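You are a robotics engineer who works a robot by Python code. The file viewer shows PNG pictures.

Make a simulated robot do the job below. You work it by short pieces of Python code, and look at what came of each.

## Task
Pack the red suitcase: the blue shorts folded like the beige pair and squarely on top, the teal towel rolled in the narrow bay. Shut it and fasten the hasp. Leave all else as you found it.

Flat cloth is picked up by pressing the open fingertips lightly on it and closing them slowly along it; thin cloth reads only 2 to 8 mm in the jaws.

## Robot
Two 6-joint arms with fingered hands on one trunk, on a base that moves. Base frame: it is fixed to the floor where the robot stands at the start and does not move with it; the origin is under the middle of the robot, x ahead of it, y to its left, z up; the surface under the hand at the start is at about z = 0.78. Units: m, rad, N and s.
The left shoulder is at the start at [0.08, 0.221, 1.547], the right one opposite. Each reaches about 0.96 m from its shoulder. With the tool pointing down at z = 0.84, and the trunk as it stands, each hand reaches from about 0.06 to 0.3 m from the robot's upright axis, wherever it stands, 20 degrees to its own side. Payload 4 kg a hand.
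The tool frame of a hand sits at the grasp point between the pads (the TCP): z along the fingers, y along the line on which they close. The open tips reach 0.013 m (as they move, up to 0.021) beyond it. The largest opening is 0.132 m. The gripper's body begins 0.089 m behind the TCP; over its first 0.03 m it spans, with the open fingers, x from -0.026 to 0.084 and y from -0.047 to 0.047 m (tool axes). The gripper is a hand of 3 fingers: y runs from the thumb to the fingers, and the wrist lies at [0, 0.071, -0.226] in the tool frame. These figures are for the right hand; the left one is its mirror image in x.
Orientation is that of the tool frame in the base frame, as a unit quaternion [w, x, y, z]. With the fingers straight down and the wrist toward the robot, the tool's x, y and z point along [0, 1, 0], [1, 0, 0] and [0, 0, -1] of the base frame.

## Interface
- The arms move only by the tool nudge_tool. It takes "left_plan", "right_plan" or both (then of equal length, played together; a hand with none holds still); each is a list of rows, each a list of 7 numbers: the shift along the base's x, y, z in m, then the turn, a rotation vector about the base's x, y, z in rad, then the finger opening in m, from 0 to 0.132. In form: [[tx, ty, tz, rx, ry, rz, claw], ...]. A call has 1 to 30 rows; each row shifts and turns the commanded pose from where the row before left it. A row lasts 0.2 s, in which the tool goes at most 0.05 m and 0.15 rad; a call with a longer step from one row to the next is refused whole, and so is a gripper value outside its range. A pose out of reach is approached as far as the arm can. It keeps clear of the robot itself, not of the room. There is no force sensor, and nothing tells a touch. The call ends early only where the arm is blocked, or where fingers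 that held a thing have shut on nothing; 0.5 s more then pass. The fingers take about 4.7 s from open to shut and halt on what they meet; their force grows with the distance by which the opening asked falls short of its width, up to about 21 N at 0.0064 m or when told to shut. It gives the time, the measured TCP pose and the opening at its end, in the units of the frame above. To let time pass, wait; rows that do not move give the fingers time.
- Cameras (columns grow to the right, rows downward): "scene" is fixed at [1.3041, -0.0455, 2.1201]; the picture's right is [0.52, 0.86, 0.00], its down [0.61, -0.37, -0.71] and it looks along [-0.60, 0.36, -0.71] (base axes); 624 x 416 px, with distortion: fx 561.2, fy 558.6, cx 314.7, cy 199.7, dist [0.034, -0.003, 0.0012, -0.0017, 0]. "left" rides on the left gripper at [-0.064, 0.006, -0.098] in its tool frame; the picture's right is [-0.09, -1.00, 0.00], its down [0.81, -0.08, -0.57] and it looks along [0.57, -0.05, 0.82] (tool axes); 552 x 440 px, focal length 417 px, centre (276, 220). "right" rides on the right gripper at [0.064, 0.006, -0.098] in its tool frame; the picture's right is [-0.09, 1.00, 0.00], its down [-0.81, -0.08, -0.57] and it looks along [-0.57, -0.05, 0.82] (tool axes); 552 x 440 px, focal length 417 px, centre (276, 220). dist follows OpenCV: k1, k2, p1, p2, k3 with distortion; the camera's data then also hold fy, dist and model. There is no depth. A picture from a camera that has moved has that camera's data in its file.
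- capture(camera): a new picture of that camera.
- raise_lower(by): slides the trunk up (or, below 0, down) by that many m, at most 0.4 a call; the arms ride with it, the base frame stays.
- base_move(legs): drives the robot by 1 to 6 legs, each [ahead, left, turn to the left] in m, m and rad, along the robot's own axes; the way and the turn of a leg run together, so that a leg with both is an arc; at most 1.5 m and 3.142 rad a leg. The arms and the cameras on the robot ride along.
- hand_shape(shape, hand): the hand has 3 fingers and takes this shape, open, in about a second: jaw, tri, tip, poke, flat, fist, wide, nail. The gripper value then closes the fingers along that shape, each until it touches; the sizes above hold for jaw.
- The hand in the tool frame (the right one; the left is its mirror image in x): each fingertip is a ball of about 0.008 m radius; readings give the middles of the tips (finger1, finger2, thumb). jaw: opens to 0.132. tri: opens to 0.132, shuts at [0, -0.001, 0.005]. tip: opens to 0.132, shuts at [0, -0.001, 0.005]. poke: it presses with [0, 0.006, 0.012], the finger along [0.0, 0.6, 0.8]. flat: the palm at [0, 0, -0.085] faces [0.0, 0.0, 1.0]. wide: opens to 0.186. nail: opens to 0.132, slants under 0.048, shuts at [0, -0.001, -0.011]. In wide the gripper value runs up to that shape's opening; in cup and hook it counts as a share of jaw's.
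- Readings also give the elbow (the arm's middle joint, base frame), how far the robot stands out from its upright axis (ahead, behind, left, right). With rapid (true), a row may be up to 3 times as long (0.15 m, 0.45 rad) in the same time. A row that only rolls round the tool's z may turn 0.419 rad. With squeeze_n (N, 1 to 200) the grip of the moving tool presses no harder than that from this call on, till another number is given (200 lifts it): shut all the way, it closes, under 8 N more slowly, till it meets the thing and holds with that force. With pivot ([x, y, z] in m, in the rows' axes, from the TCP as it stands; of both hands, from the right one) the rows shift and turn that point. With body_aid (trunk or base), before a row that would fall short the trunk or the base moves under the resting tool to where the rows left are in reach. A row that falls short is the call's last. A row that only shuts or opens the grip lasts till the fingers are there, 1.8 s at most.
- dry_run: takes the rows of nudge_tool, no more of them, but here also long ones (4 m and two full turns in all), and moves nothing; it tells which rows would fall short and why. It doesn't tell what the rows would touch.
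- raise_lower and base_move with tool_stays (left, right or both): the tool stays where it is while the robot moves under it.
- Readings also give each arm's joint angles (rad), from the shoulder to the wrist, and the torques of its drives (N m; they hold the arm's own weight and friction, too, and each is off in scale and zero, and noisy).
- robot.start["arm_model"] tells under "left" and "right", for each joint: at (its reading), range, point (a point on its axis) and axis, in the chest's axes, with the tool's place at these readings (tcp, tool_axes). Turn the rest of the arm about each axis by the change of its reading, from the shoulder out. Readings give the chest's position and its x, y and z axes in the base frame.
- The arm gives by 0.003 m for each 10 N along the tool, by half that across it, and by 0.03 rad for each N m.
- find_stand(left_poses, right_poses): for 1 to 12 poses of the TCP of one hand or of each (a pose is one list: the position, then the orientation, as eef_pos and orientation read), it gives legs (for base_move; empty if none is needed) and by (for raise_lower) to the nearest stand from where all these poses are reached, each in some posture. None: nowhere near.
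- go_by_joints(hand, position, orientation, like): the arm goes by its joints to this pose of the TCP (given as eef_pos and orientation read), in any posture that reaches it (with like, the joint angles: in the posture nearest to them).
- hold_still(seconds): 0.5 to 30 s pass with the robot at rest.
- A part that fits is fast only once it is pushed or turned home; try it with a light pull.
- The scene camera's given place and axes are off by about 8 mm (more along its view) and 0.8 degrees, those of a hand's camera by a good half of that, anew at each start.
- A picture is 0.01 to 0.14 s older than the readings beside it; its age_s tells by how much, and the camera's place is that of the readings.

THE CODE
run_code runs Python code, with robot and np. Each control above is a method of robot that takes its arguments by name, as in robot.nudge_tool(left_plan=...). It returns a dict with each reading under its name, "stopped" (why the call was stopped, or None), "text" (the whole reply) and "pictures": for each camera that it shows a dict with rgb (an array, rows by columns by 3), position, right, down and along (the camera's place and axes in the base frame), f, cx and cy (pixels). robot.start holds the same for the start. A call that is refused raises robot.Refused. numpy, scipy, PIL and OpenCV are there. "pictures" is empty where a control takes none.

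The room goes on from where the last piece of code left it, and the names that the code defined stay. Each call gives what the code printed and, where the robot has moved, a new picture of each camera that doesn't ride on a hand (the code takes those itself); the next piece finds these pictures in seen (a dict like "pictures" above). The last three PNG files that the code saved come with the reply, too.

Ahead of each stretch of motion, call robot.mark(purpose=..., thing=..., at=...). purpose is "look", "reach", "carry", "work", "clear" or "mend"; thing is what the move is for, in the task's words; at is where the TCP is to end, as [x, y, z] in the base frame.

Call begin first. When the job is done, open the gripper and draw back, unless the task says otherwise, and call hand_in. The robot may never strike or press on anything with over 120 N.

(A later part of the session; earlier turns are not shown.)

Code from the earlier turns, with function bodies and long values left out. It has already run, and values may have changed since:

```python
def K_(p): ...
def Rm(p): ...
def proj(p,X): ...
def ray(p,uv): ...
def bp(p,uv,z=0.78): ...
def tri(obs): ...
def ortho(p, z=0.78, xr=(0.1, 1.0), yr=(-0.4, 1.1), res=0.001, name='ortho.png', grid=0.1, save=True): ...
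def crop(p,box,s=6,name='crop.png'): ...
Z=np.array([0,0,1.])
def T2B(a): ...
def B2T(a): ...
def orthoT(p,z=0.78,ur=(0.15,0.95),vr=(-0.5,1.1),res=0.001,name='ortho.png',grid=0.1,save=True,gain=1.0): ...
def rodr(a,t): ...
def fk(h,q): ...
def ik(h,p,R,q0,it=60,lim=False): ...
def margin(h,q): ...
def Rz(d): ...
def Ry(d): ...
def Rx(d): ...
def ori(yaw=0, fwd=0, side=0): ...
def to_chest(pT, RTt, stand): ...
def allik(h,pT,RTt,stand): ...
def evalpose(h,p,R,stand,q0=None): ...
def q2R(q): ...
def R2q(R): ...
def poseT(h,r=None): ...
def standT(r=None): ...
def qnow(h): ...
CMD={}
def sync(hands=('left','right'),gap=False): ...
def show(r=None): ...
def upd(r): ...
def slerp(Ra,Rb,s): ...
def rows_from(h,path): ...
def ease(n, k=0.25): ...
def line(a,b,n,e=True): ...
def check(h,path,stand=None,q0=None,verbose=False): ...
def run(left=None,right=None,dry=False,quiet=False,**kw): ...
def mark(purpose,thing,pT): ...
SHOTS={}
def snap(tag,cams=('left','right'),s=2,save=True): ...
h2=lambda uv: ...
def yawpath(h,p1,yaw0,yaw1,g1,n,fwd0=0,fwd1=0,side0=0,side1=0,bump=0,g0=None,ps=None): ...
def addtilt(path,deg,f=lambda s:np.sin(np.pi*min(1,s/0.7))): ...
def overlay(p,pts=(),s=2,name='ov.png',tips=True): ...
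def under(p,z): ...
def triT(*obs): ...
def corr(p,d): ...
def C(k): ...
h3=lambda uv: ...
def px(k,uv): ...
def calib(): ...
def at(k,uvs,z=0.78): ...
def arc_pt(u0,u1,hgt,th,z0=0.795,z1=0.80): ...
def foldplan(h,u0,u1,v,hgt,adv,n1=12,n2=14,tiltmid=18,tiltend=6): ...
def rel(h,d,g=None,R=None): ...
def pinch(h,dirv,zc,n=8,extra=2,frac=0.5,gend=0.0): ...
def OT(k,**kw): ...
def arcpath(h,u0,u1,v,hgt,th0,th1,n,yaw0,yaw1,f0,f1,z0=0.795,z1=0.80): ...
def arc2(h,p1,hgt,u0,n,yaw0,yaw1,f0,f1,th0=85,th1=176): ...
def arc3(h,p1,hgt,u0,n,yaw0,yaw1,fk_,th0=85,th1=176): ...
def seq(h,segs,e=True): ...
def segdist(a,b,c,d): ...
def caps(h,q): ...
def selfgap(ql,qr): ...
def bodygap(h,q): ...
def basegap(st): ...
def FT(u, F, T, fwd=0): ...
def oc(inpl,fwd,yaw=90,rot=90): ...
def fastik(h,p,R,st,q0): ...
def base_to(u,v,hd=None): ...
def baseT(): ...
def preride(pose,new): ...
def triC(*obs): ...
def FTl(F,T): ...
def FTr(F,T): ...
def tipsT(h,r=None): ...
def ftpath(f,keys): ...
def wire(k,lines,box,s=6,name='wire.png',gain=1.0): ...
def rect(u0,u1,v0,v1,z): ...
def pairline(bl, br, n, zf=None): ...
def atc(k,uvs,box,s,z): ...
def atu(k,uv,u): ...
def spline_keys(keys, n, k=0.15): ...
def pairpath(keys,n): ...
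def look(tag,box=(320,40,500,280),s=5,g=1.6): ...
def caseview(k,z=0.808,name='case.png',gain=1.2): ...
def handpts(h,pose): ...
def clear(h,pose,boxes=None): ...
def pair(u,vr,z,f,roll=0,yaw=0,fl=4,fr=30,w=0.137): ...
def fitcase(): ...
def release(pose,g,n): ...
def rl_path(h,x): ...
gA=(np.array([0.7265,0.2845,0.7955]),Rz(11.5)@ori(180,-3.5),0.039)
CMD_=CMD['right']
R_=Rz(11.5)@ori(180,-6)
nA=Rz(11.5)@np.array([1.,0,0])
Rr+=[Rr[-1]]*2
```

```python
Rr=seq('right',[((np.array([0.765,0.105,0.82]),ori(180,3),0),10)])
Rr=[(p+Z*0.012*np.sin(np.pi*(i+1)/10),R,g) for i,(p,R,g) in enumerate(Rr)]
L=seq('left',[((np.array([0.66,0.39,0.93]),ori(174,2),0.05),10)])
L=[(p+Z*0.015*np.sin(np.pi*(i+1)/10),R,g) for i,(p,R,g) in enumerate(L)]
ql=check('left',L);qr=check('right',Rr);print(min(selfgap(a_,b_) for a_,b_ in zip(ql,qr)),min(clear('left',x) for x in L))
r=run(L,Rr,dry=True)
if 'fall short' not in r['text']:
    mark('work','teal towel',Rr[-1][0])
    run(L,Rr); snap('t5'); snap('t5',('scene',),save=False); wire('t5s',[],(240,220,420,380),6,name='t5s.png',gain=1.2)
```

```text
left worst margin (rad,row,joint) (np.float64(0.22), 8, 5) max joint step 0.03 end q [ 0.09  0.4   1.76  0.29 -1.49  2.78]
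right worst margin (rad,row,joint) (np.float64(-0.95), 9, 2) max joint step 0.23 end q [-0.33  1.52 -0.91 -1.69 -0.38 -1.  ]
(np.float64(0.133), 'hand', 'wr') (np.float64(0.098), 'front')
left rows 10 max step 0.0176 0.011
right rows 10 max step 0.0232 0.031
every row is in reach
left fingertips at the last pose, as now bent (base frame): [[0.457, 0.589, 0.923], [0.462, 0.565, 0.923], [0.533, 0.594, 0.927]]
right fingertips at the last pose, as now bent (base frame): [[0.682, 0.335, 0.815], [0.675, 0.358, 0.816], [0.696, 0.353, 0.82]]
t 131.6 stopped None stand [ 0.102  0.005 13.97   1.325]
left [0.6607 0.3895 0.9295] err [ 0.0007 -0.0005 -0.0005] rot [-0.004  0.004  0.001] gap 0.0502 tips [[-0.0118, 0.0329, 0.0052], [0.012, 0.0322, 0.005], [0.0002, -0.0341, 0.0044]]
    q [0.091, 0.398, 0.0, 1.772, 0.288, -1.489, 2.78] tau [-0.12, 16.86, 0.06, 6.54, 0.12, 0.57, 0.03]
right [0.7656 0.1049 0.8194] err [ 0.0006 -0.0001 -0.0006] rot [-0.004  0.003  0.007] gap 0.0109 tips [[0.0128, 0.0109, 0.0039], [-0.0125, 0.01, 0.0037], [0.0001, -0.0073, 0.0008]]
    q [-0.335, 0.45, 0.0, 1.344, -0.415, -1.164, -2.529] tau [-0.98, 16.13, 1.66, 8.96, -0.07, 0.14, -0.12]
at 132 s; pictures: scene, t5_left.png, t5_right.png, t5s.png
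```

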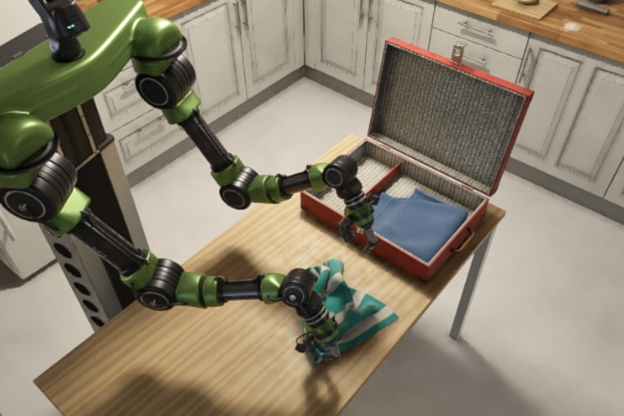

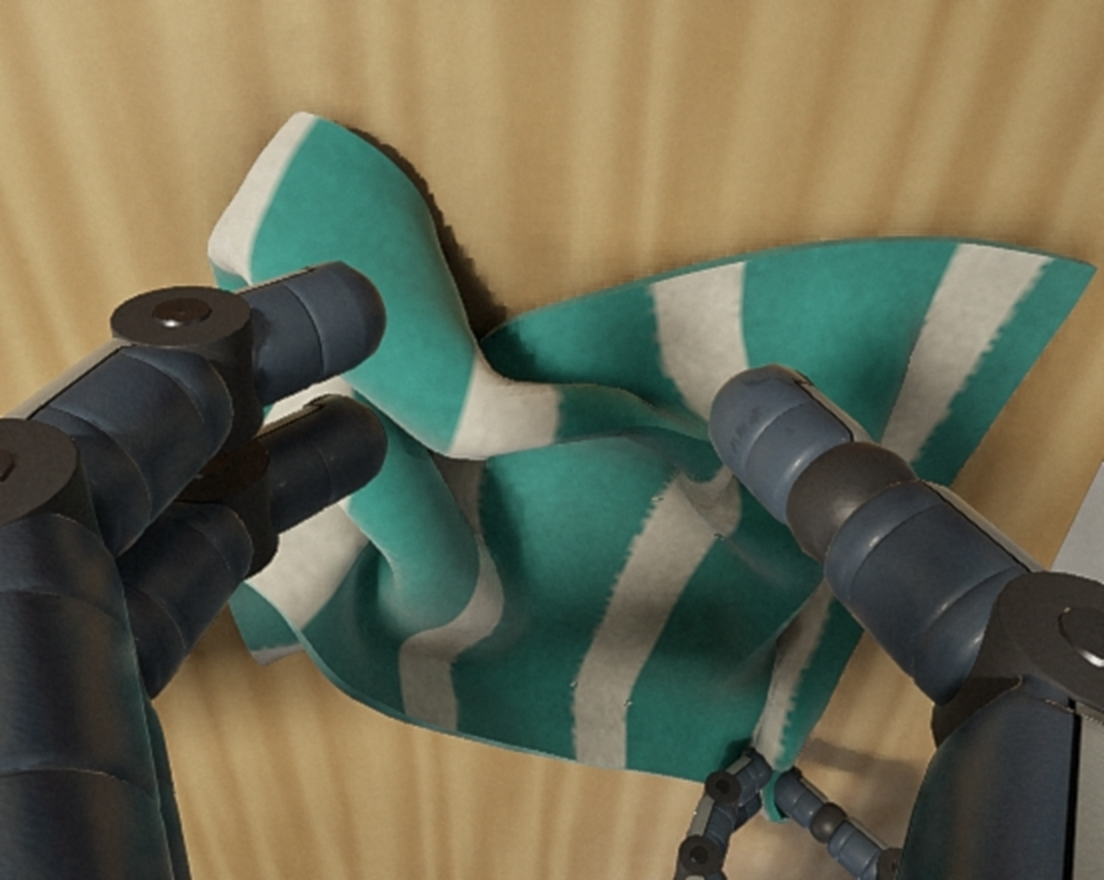

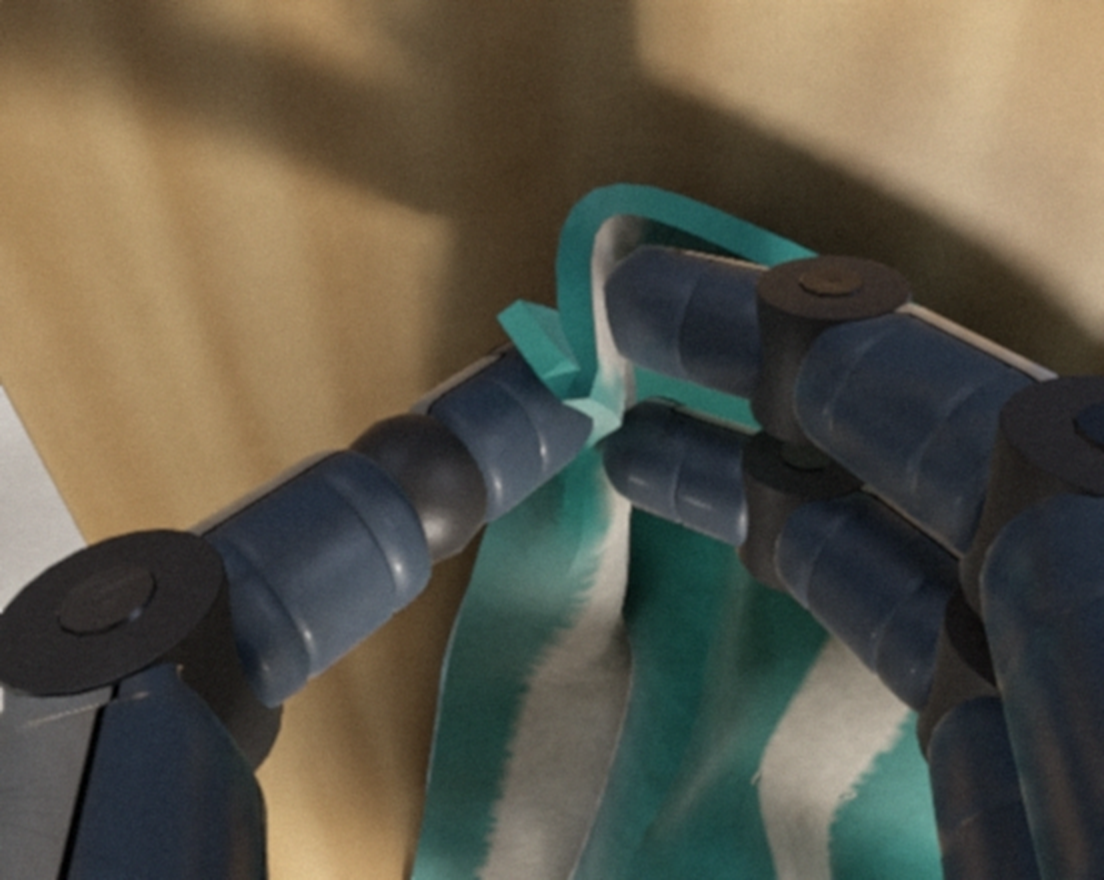

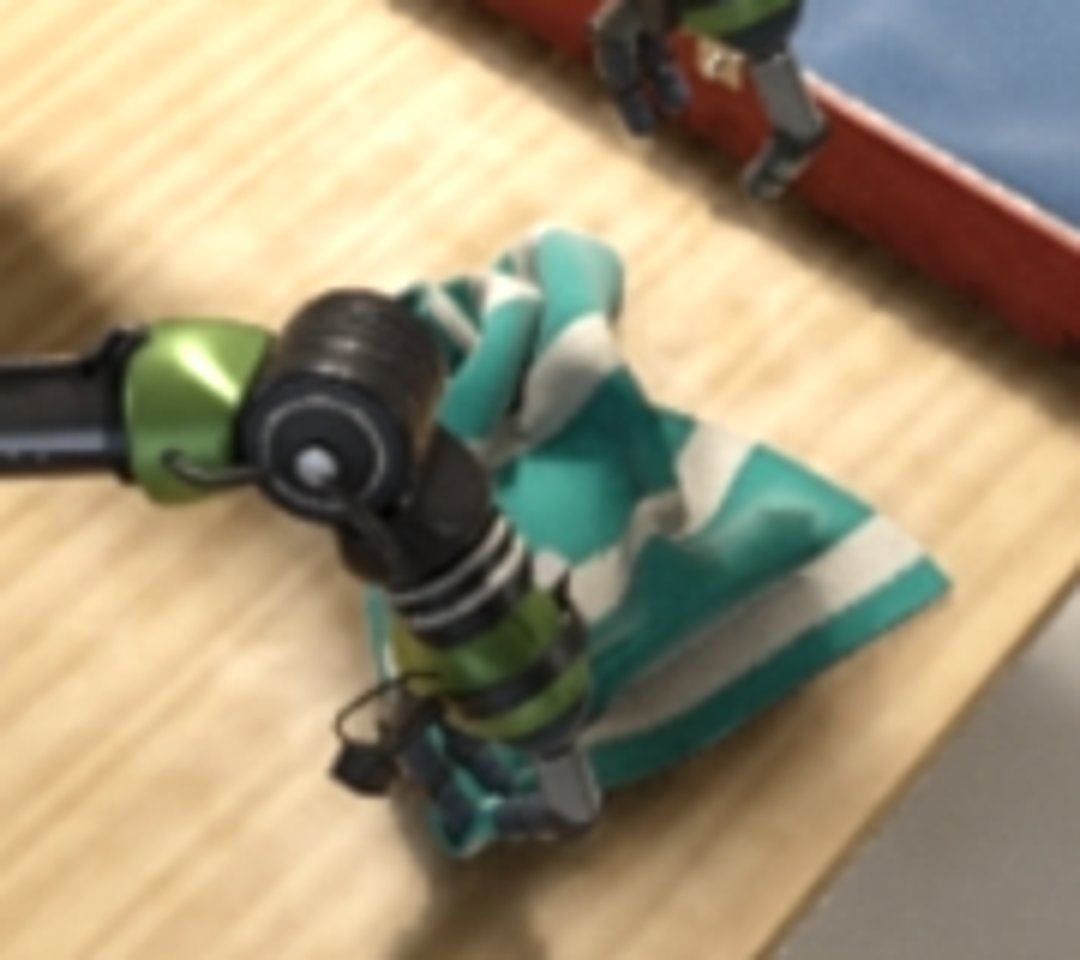

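```python
s6=lambda a:(np.array(a)+.5)/6-.5+np.array([240,220])
X,e=tri([(C('t5s'),s6((952,585))),(C('t5l'),h2((1096,266)))]); print(B2T(X),e)
print(at('t5l',[(1096,266),(1040,345),(960,480),(1050,256),(958,243),(745,260),(652,283)],0.785))
print(at('t5l',[(1096,266),(1040,345),(960,480)],0.795))
OT('t5s',z=0.787,ur=(0.48,0.9),vr=(0.0,0.5),res=0.0005,name='a.png',grid=0.05,gain=1.1)
OT('t5l',z=0.787,ur=(0.48,0.9),vr=(0.0,0.5),res=0.0005,name='b.png',grid=0.05,gain=1.3)
```

```text
[0.8429 0.3451 0.7811] [[1.2, -0.2], [-5.3, 2.8]]
[[0.8428 0.3488 0.785 ]
 [0.834  0.32   0.785 ]
 [0.8223 0.2615 0.785 ]
 [0.8264 0.3526 0.785 ]
 [0.795  0.3576 0.785 ]
 [0.7275 0.3532 0.785 ]
 [0.6982 0.3459 0.785 ]]
[[0.8354 0.3532 0.795 ]
 [0.8269 0.3256 0.795 ]
 [0.8157 0.2695 0.795 ]]
at 132 s; pictures: a.png, b.png
```

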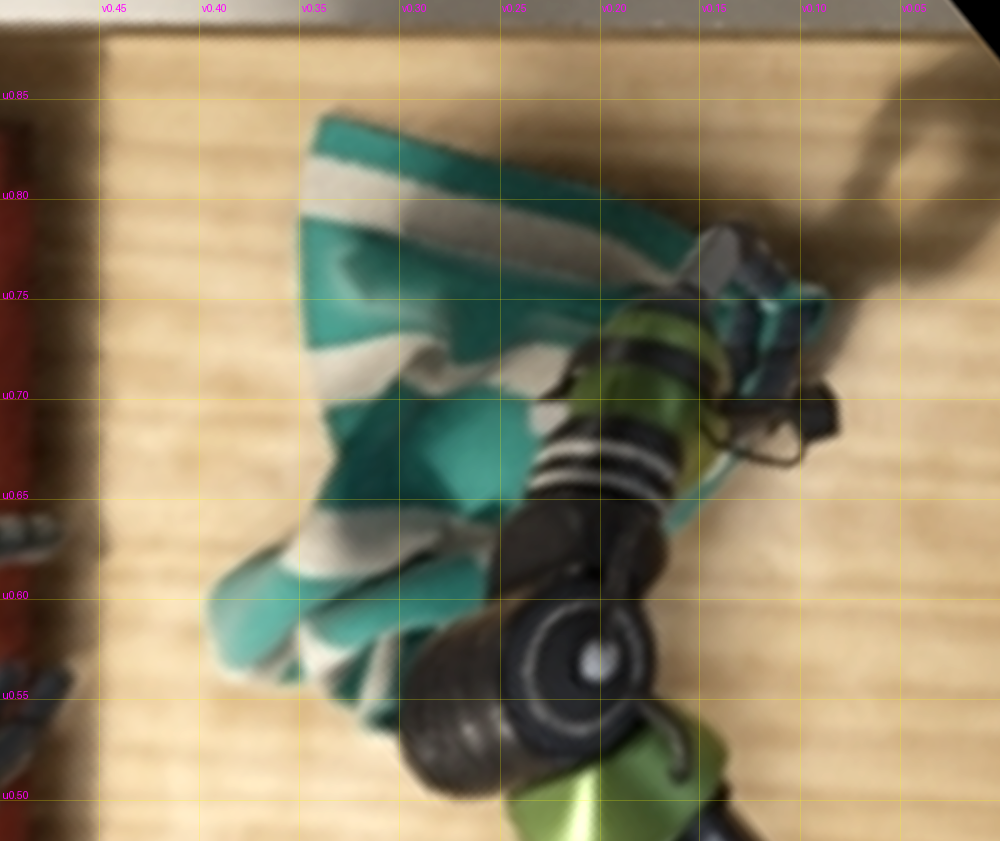

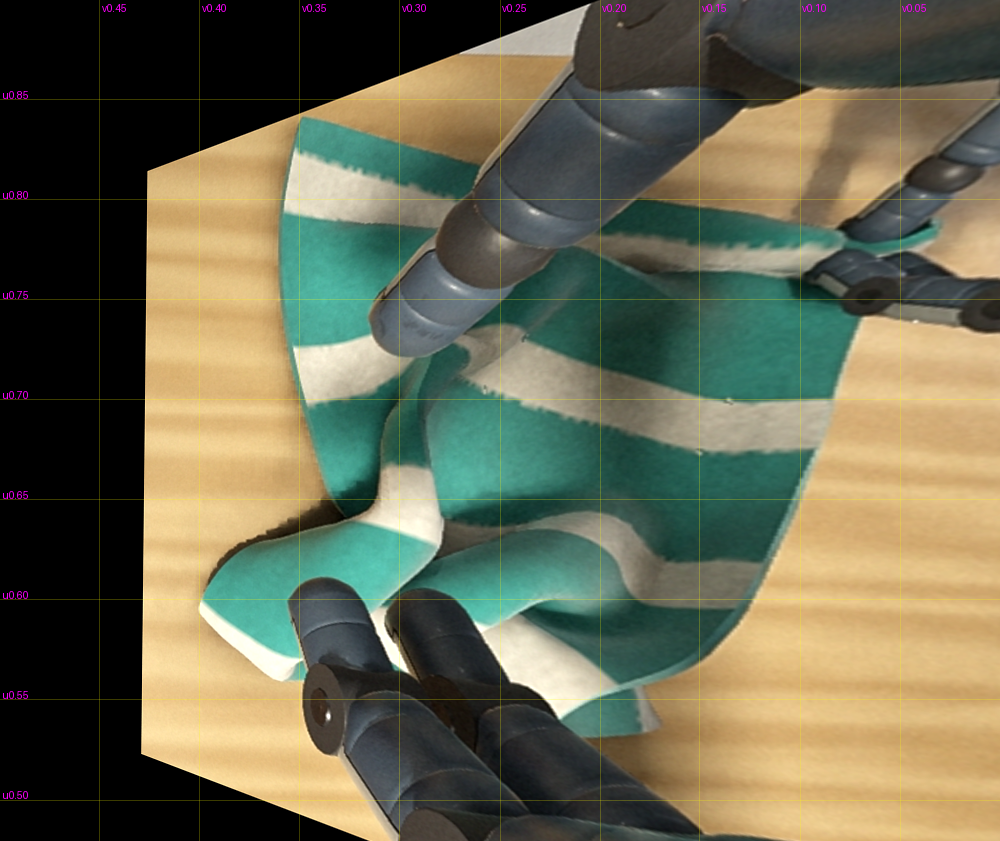

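```python
gB=(np.array([0.817,0.324,0.7945]),Rz(-15)@ori(180,-5),0.039)
L=line(CMD['left'],(gB[0]+[0.001,0,0.03],gB[1],0.039),9)
ql=check('left',L+[gB,(gB[0]+[0.015,-0.004,0],gB[1],0)])
r=run(L,None,dry=True)
if 'fall short' not in r['text']:
    mark('reach','teal towel',gB[0])
    run(L,None); snap('t6',save=False); overlay(C('t6l'),under(SHOTS['t6l'],0.784),name='t6l.png')
```

```text
left row 10 unreachable 0.012
left worst margin (rad,row,joint) (np.float64(0.23), 0, 5) max joint step 0.21 end q [-0.1   0.96  0.4   0.3  -0.81  2.6 ]
left rows 9 max step 0.0273 0.027
every row is in reach
left fingertips at the last pose, as now bent (base frame): [[0.632, 0.585, 0.822], [0.634, 0.561, 0.822], [0.7, 0.578, 0.817]]
t 134.0 stopped None stand [ 0.103  0.005 13.975  1.325]
left [0.8203 0.3233 0.8241] err [ 0.0023 -0.0007 -0.0004] rot [ 0.002 -0.001  0.002] gap 0.0403 tips [[-0.0115, 0.0275, 0.0044], [0.0124, 0.0275, 0.005], [-0.0005, -0.0283, 0.0043]]
    q [-0.094, 0.878, 0.0, 0.637, 0.281, -0.96, 2.634] tau [-0.11, 23.81, 0.07, 7.01, 0.17, 0.61, -0.15]
right [0.7653 0.1045 0.8198] err [ 0.0003 -0.0005 -0.0002] rot [-0.004  0.003  0.007] gap 0.0109 tips [[0.0128, 0.0109, 0.0039], [-0.0125, 0.01, 0.0037], [0.0001, -0.0073, 0.0008]]
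    q [-0.335, 0.449, 0.0, 1.351, -0.415, -1.168, -2.531] tau [-0.66, 16.33, 1.78, 8.55, -0.08, 0.27, -0.09]
at 134 s; pictures: scene, t6l.png
```

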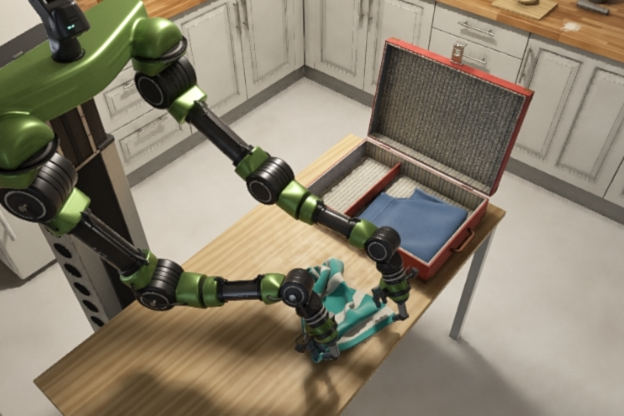

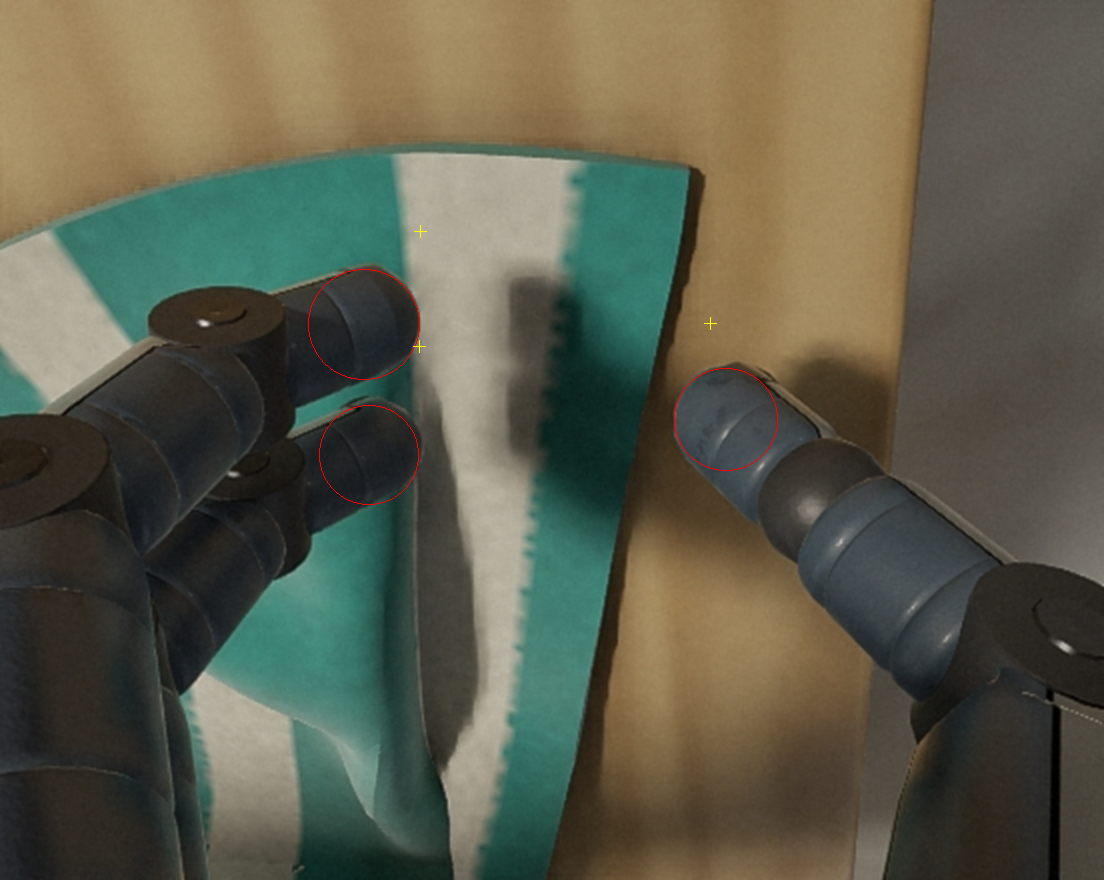

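```python
r=upd(robot.raise_lower(by=-0.026,tool_stays='right')); CMD['left']=(CMD['left'][0]-Z*0.026,CMD['left'][1],0.039); show(); sync()
nB=Rz(-15)@np.array([1.,0,0]); p0=np.array([0.817,0.324,0.7928]); R_=Rz(-15)@ori(180,-5.5)
L=[(p0,R_,0.039)]*2
for i in range(8):
    gi=0.039*(1-(i+1)/8); L.append((p0+nB*0.45*(0.039-max(gi,0.008)),R_,gi))
L+=[L[-1]]*2
check('left',L); r=run(L,None,dry=True)
if 'fall short' not in r['text']:
    run(L,None); snap('t7'); print(tipsT('left'))
```

```text
t 135.1 stopped None stand [ 0.103  0.005 13.97   1.299]
left [0.8197 0.3231 0.7981] err [ 0.0017 -0.0009 -0.0004] rot [ 0.002 -0.001  0.002] gap 0.0403 tips [[-0.0115, 0.0275, 0.0044], [0.0124, 0.0275, 0.005], [-0.0005, -0.0283, 0.0043]]
    q [-0.094, 0.874, 0.0, 0.642, 0.281, -0.96, 2.634] tau [0.5, 24.17, -0.29, 6.59, 0.22, 0.63, -0.14]
right [0.7653 0.1042 0.8199] err [ 0.0003 -0.0008 -0.0001] rot [-0.003  0.004  0.007] gap 0.0109 tips [[0.0128, 0.0109, 0.0039], [-0.0125, 0.01, 0.0037], [0.0001, -0.0073, 0.0008]]
    q [-0.335, 0.459, 0.0, 1.408, -0.405, -1.23, -2.56] tau [-1.08, 16.54, 1.64, 8.46, -0.06, 0.27, -0.07]
left worst margin (rad,row,joint) (np.float64(0.18), 11, 2) max joint step 0.09 end q [-0.1   1.08  0.21  0.33 -0.76  2.56]
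left rows 12 max step 0.006 0.01
every row is in reach
left fingertips at the last pose, as now bent (base frame): [[0.648, 0.586, 0.79], [0.651, 0.563, 0.79], [0.706, 0.579, 0.786]]
t 138.3 stopped None stand [ 0.102  0.004 13.975  1.3  ]
left [0.8324 0.3209 0.7948] err [0.002  0.0005 0.002 ] rot [0.002 0.003 0.002] gap 0.0109 tips [[-0.0115, 0.0085, 0.0035], [0.0118, 0.0107, 0.0039], [0.0006, -0.0077, -0.0004]]
    q [-0.101, 1.052, 0.0, 0.276, 0.316, -0.792, 2.578] tau [-0.31, 22.33, 0.28, 5.23, 0.02, 0.74, -0.19]
right [0.7651 0.1041 0.8197] err [-0.0003 -0.0001 -0.0002] rot [ 0.001 -0.002  0.   ] gap 0.0109 tips [[0.0128, 0.0109, 0.0039], [-0.0125, 0.01, 0.0037], [0.0001, -0.0073, 0.0008]]
    q [-0.335, 0.461, 0.0, 1.405, -0.405, -1.227, -2.559] tau [-0.81, 16.47, 1.72, 8.61, -0.16, 0.18, -0.13]
[[0.8269 0.3343 0.7922]
 [0.8187 0.3123 0.792 ]
 [0.8397 0.3183 0.7944]]
at 138 s; pictures: scene, t7_left.png, t7_right.png
```

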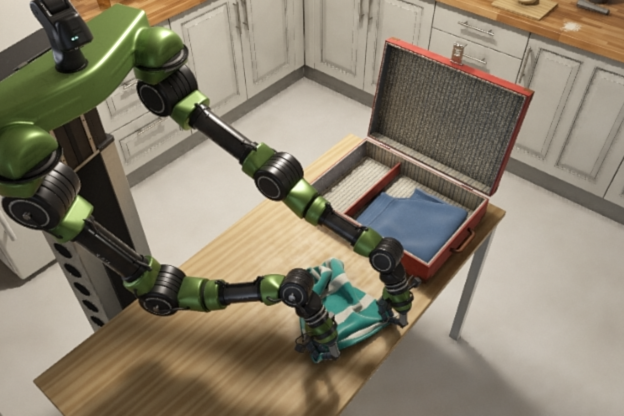

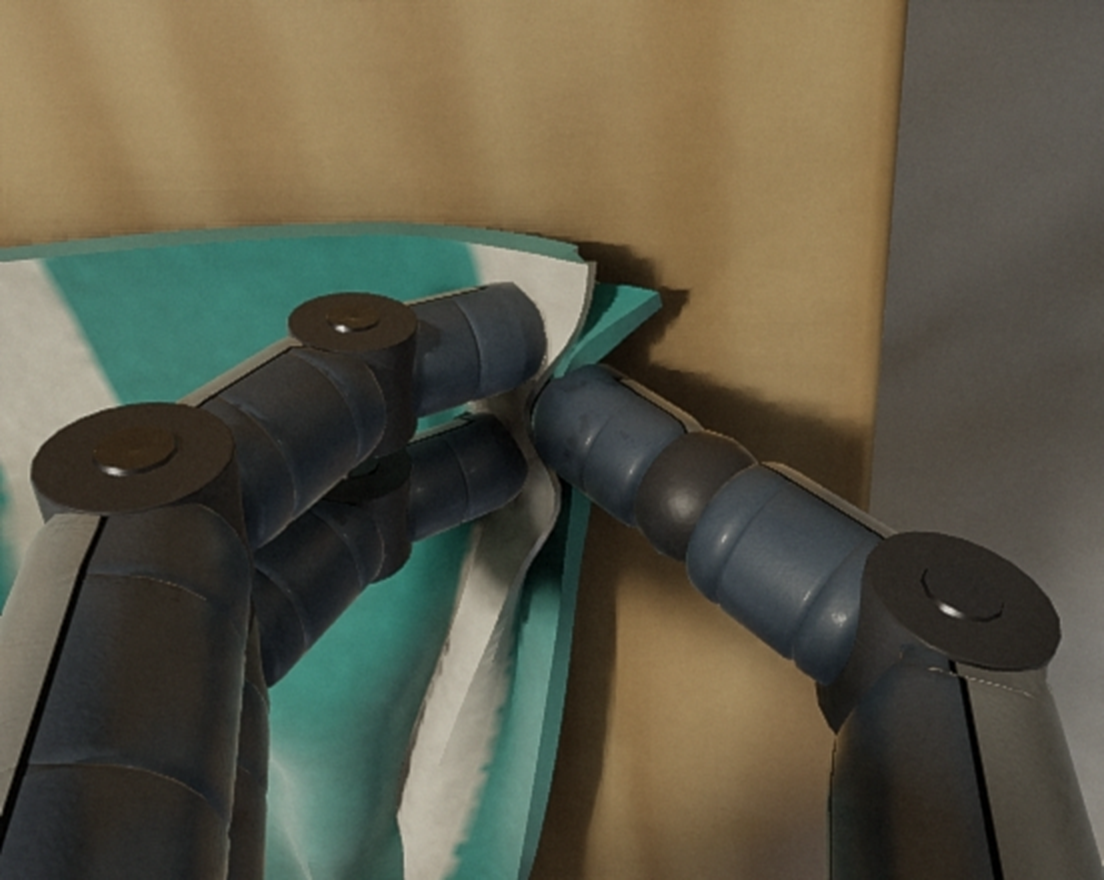

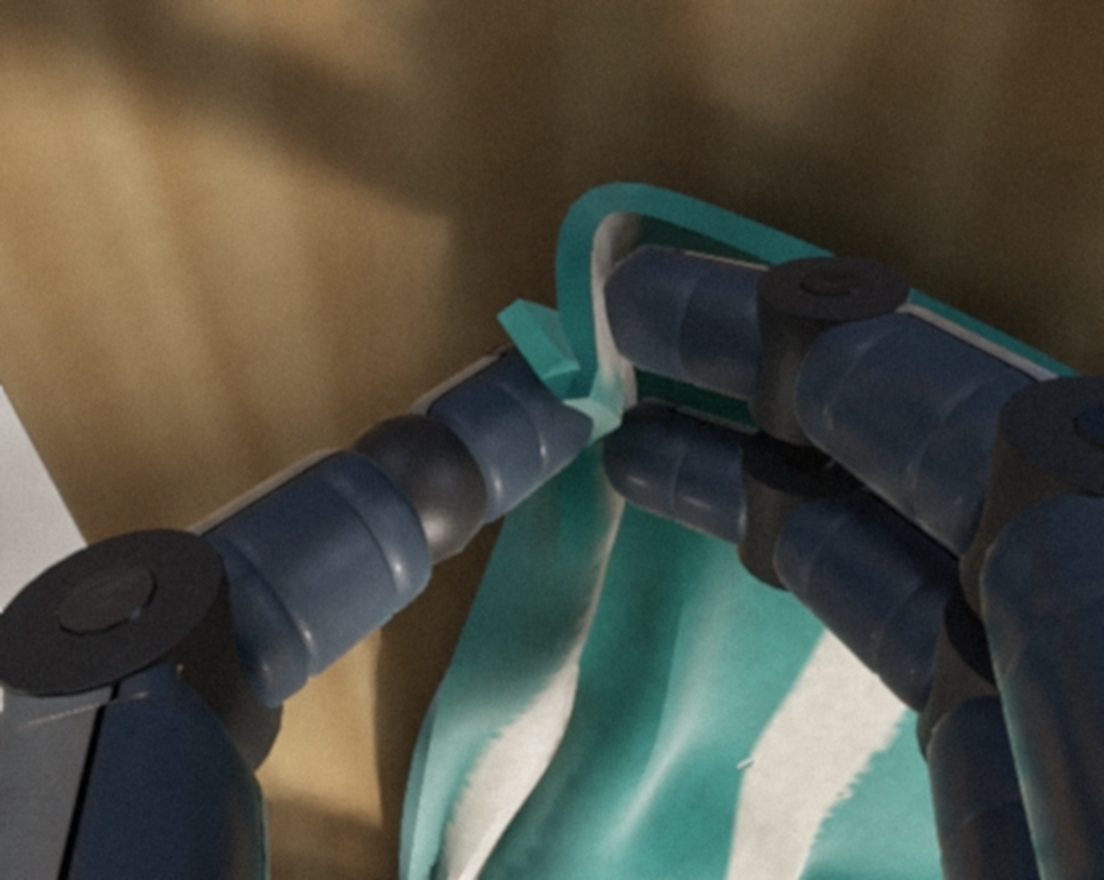

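```python
VC=0.222; HW=0.114
def tp(u,z,f,yl=178,yr=180,hw=HW,vc=None,g=0):
    vc=VC if vc is None else vc
    return (np.array([u,vc+hw,z]),ori(yl,f),g),(np.array([u,vc-hw,z]),ori(yr,f),g)
bl,br=tp(0.83,1.03,12,yl=172)
L,Rr=pairline(bl,br,12)
ql=check('left',L);qr=check('right',Rr)
r=run(L,Rr,dry=True)
if 'fall short' not in r['text']:
    mark('work','teal towel',[0.83,VC+HW,1.31])
    run(L,Rr,quiet=True)
    r=upd(robot.raise_lower(by=0.28))
    for h in CMD: CMD[h]=(CMD[h][0]+[0,0,0.28],CMD[h][1],0)
    show(); snap('t8',s=1); snap('t8',('scene',))
```

```text
left worst margin (rad,row,joint) (np.float64(0.15), 11, 5) max joint step 0.18 end q [-0.06  0.82  1.36  0.24 -1.31  2.85]
right worst margin (rad,row,joint) (np.float64(0.28), 11, 5) max joint step 0.03 end q [-0.31  0.75  1.51 -0.43 -1.45 -2.72]
left rows 12 max step 0.024 0.033
right rows 12 max step 0.0222 0.016
every row is in reach
left fingertips at the last pose, as now bent (base frame): [[0.662, 0.601, 1.024], [0.666, 0.578, 1.023], [0.678, 0.592, 1.031]]
right fingertips at the last pose, as now bent (base frame): [[0.742, 0.361, 1.023], [0.736, 0.384, 1.024], [0.755, 0.378, 1.03]]
t 145.2 stopped None stand [ 0.104  0.005 13.97   1.579]
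left [0.8294 0.3361 1.3088] err [-0.0006  0.0001 -0.0012] rot [-0.002  0.002 -0.002] gap 0.0086 tips [[-0.0118, 0.0077, 0.0028], [0.0116, 0.0078, 0.0039], [0.001, -0.0065, 0.0004]]
    q [-0.063, 0.808, 0.0, 1.391, 0.241, -1.319, 2.857] tau [0.37, 22.96, 0.94, 6.93, -0.05, 0.96, -0.13]
right [0.8304 0.1084 1.3087] err [ 0.0004  0.0004 -0.0013] rot [-0.001 -0.003 -0.005] gap 0.0109 tips [[0.0122, 0.0101, 0.0038], [-0.0115, 0.0099, 0.0038], [0.0001, -0.0073, 0.0008]]
    q [-0.314, 0.731, 0.0, 1.538, -0.44, -1.45, -2.719] tau [-0.71, 19.63, 1.72, 7.76, -0.17, 0.51, -0.07]
at 146 s; pictures: scene, t8_left.png, t8_right.png, t8_scene.png
```

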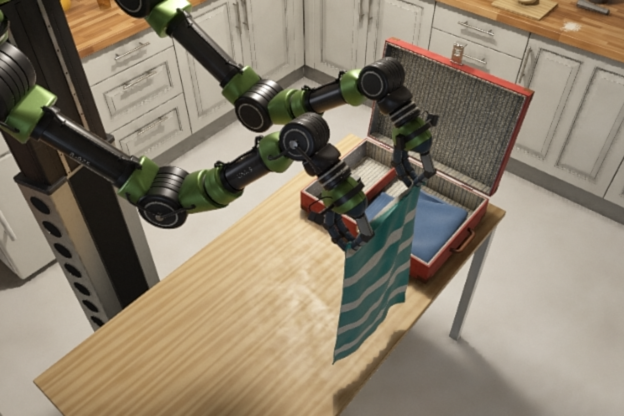

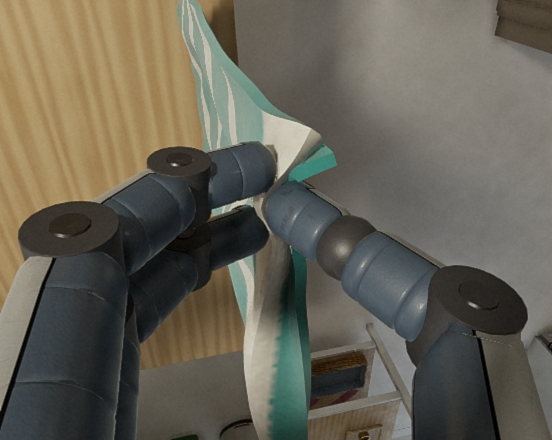

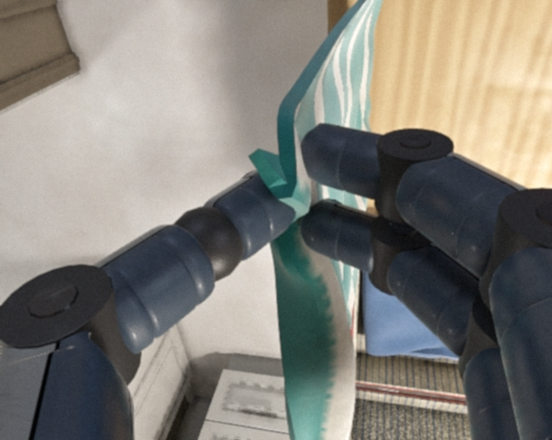

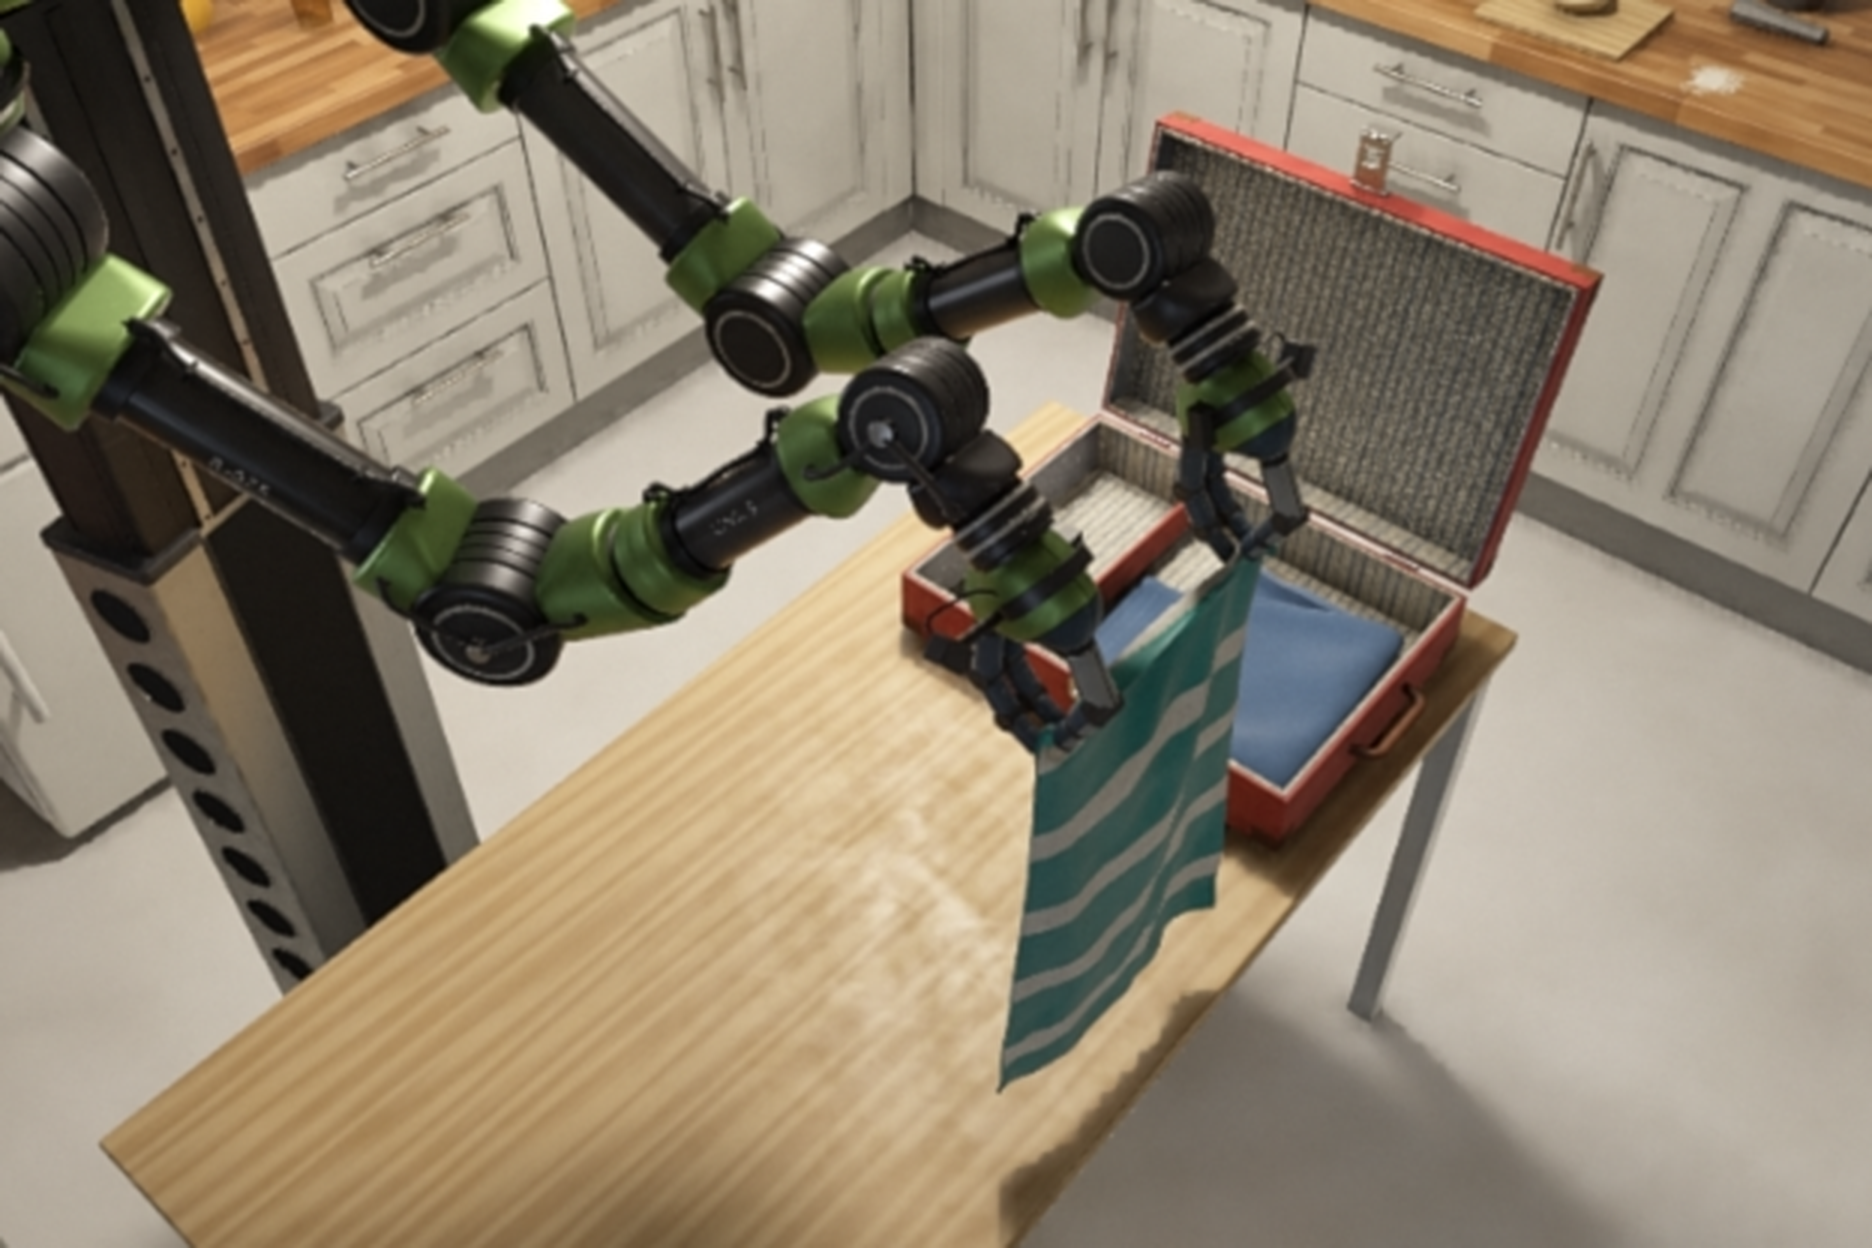

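```python
names=[n for n in dir() if not n.startswith('_')]
print(names)
show()
```

```text
['A', 'AL', 'AM', 'AR', 'ARM', 'A_', 'B', 'B2T', 'BEIGE', 'BOX', 'C', 'CAL', 'CMD', 'CMD_', 'F', 'FEAT', 'FL', 'FR', 'FT', 'FTl', 'FTr', 'HW', 'I', 'IDX', 'Image', 'ImageDraw', 'KEY', 'K_', 'L', 'LAST', 'LEGS', 'LOBS', 'NEW', 'NEW2', 'OT', 'P', 'PS', 'PchipInterpolator', 'QP', 'QZ', 'R', 'R0', 'R2q', 'RT', 'R_', 'Rm', 'Rot', 'Rr', 'Rt', 'Rx', 'Ry', 'Rz', 'S', 'SHOTS', 'T', 'T2B', 'TH', 'TIPOBS', 'U', 'UC', 'UL', 'UR', 'V', 'VC', 'X', 'Z', 'Z0', 'ZK', 'a', 'acc', 'addtilt', 'allik', 'arc2', 'arc3', 'arc_pt', 'arcpath', 'at', 'atc', 'atu', 'b', 'baseT', 'base_to', 'basegap', 'bd', 'best', 'bg', 'bl', 'bodygap', 'bp', 'br', 'c', 'calib', 'caps', 'caseview', 'ch', 'check', 'clear', 'corr', 'crop', 'cv2', 'cx', 'd', 'dd', 'e', 'ease', 'evalpose', 'f', 'fastik', 'fitcase', 'fk', 'fl', 'foldplan', 'fr', 'ftpath', 'g', 'gA', 'gB', 'gi', 'h', 'h2', 'h3', 'handpts', 'hd', 'hg', 'hl', 'hr', 'i', 'ik', 'il', 'im', 'inspect', 'ir', 'itertools', 'json', 'k', 'k0', 'k1', 'k10', 'k11', 'k2', 'k2_', 'k3', 'k3_', 'k4', 'k4_', 'k5', 'k5_', 'k6', 'k7', 'k8', 'k9', 'key', 'keys', 'ks', 'l2', 'least_squares', 'leg', 'legs', 'line', 'look', 'm', 'margin', 'mark', 'n', 'nA', 'nB', 'np', 'o', 'oc', 'ok', 'opt', 'ori', 'ortho', 'orthoT', 'out', 'overlay', 'p', 'p0', 'pair', 'pairline', 'pairpath', 'path', 'pinch', 'pl', 'pl_', 'poseT', 'pr', 'pr_', 'preride', 'proj', 'ps', 'pts', 'px', 'q', 'q2R', 'ql', 'qnow', 'qr', 'qs', 'r', 'r_', 'ray', 'rect', 'rel', 'release', 'res', 'rl', 'rl_path', 'robot', 'rodr', 'rows_from', 'run', 'ry', 's', 's1', 's2', 's6', 's_', 'sc', 'seen', 'segdist', 'selfgap', 'seq', 'sg', 'show', 'slerp', 'snap', 'spline_keys', 'st', 'stand', 'standT', 'sync', 't', 't0', 'tR', 'time',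 'tipsT', 'to_chest', 'tp', 'tri', 'triC', 'triT', 'u', 'u0', 'u1', 'u_', 'under', 'upd', 'uv', 'v', 'v0', 'v_', 'wire', 'worst', 'x', 'y', 'yaw', 'yawpath', 'z', 'zc']
t 145.2 stopped None stand [ 0.104  0.005 13.97   1.579]
left [0.8294 0.3361 1.3088] err [-0.0006  0.0001 -0.0012] rot [-0.002  0.002 -0.002] gap 0.0086 tips [[-0.0118, 0.0077, 0.0028], [0.0116, 0.0078, 0.0039], [0.001, -0.0065, 0.0004]]
    q [-0.063, 0.808, 0.0, 1.391, 0.241, -1.319, 2.857] tau [0.37, 22.96, 0.94, 6.93, -0.05, 0.96, -0.13]
right [0.8304 0.1084 1.3087] err [ 0.0004  0.0004 -0.0013] rot [-0.001 -0.003 -0.005] gap 0.0109 tips [[0.0122, 0.0101, 0.0038], [-0.0115, 0.0099, 0.0038], [0.0001, -0.0073, 0.0008]]
    q [-0.314, 0.731, 0.0, 1.538, -0.44, -1.45, -2.719] tau [-0.71, 19.63, 1.72, 7.76, -0.17, 0.51, -0.07]
at 146 s; pictures: none, as the robot has not moved
```

```python
snap('u0',cams=('left','right','scene'))
print(SHOTS.keys())
```

```text
dict_keys(['s0l', 's0r', 's0s', 's1l', 's1r', 's1s', 'h1l', 'h1r', 'g1l', 'g1r', 'g2l', 'g2r', 'g3l', 'g3r', 'g3s', 'f1l', 'f1r', 'f1s', 'f2l', 'f2r', 'f2s', 'f3l', 'f3r', 'f3s', 'f4l', 'f4r', 'f4s', 'f5l', 'f5r', 'f5s', 'w0l', 'w0r', 'w1l', 'w1r', 'w2l', 'w2r', 'w3l', 'w3r', 'w3s', 'w4l', 'w4r', 'w5l', 'w5r', 'w6l', 'w6r', 'avs', 'c1l', 'c1r', 'c1s', 'c2l', 'c2r', 'c2s', 'c3l', 'c3r', 'c3s', 'z1l', 'z1r', 'z1s', 'z2l', 'z2r', 'z2s', 'z3l', 'z3r', 'z3s', 'z4l', 'z4r', 'z4s', 'z5l', 'z5r', 'z5s', 'z6l', 'z6r', 'z6s', 'z7l', 'z7r', 'z7s', 't0l', 't0r', 't1l', 't1r', 't1s', 't2l', 't2r', 't3l', 't3r', 't4l', 't4r', 't5l', 't5r', 't5s', 't6l', 't6r', 't7l', 't7r', 't8l', 't8r', 't8s', 'u0l', 'u0r', 'u0s'])
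at 149 s; pictures: u0_left.png, u0_right.png, u0_scene.png
```

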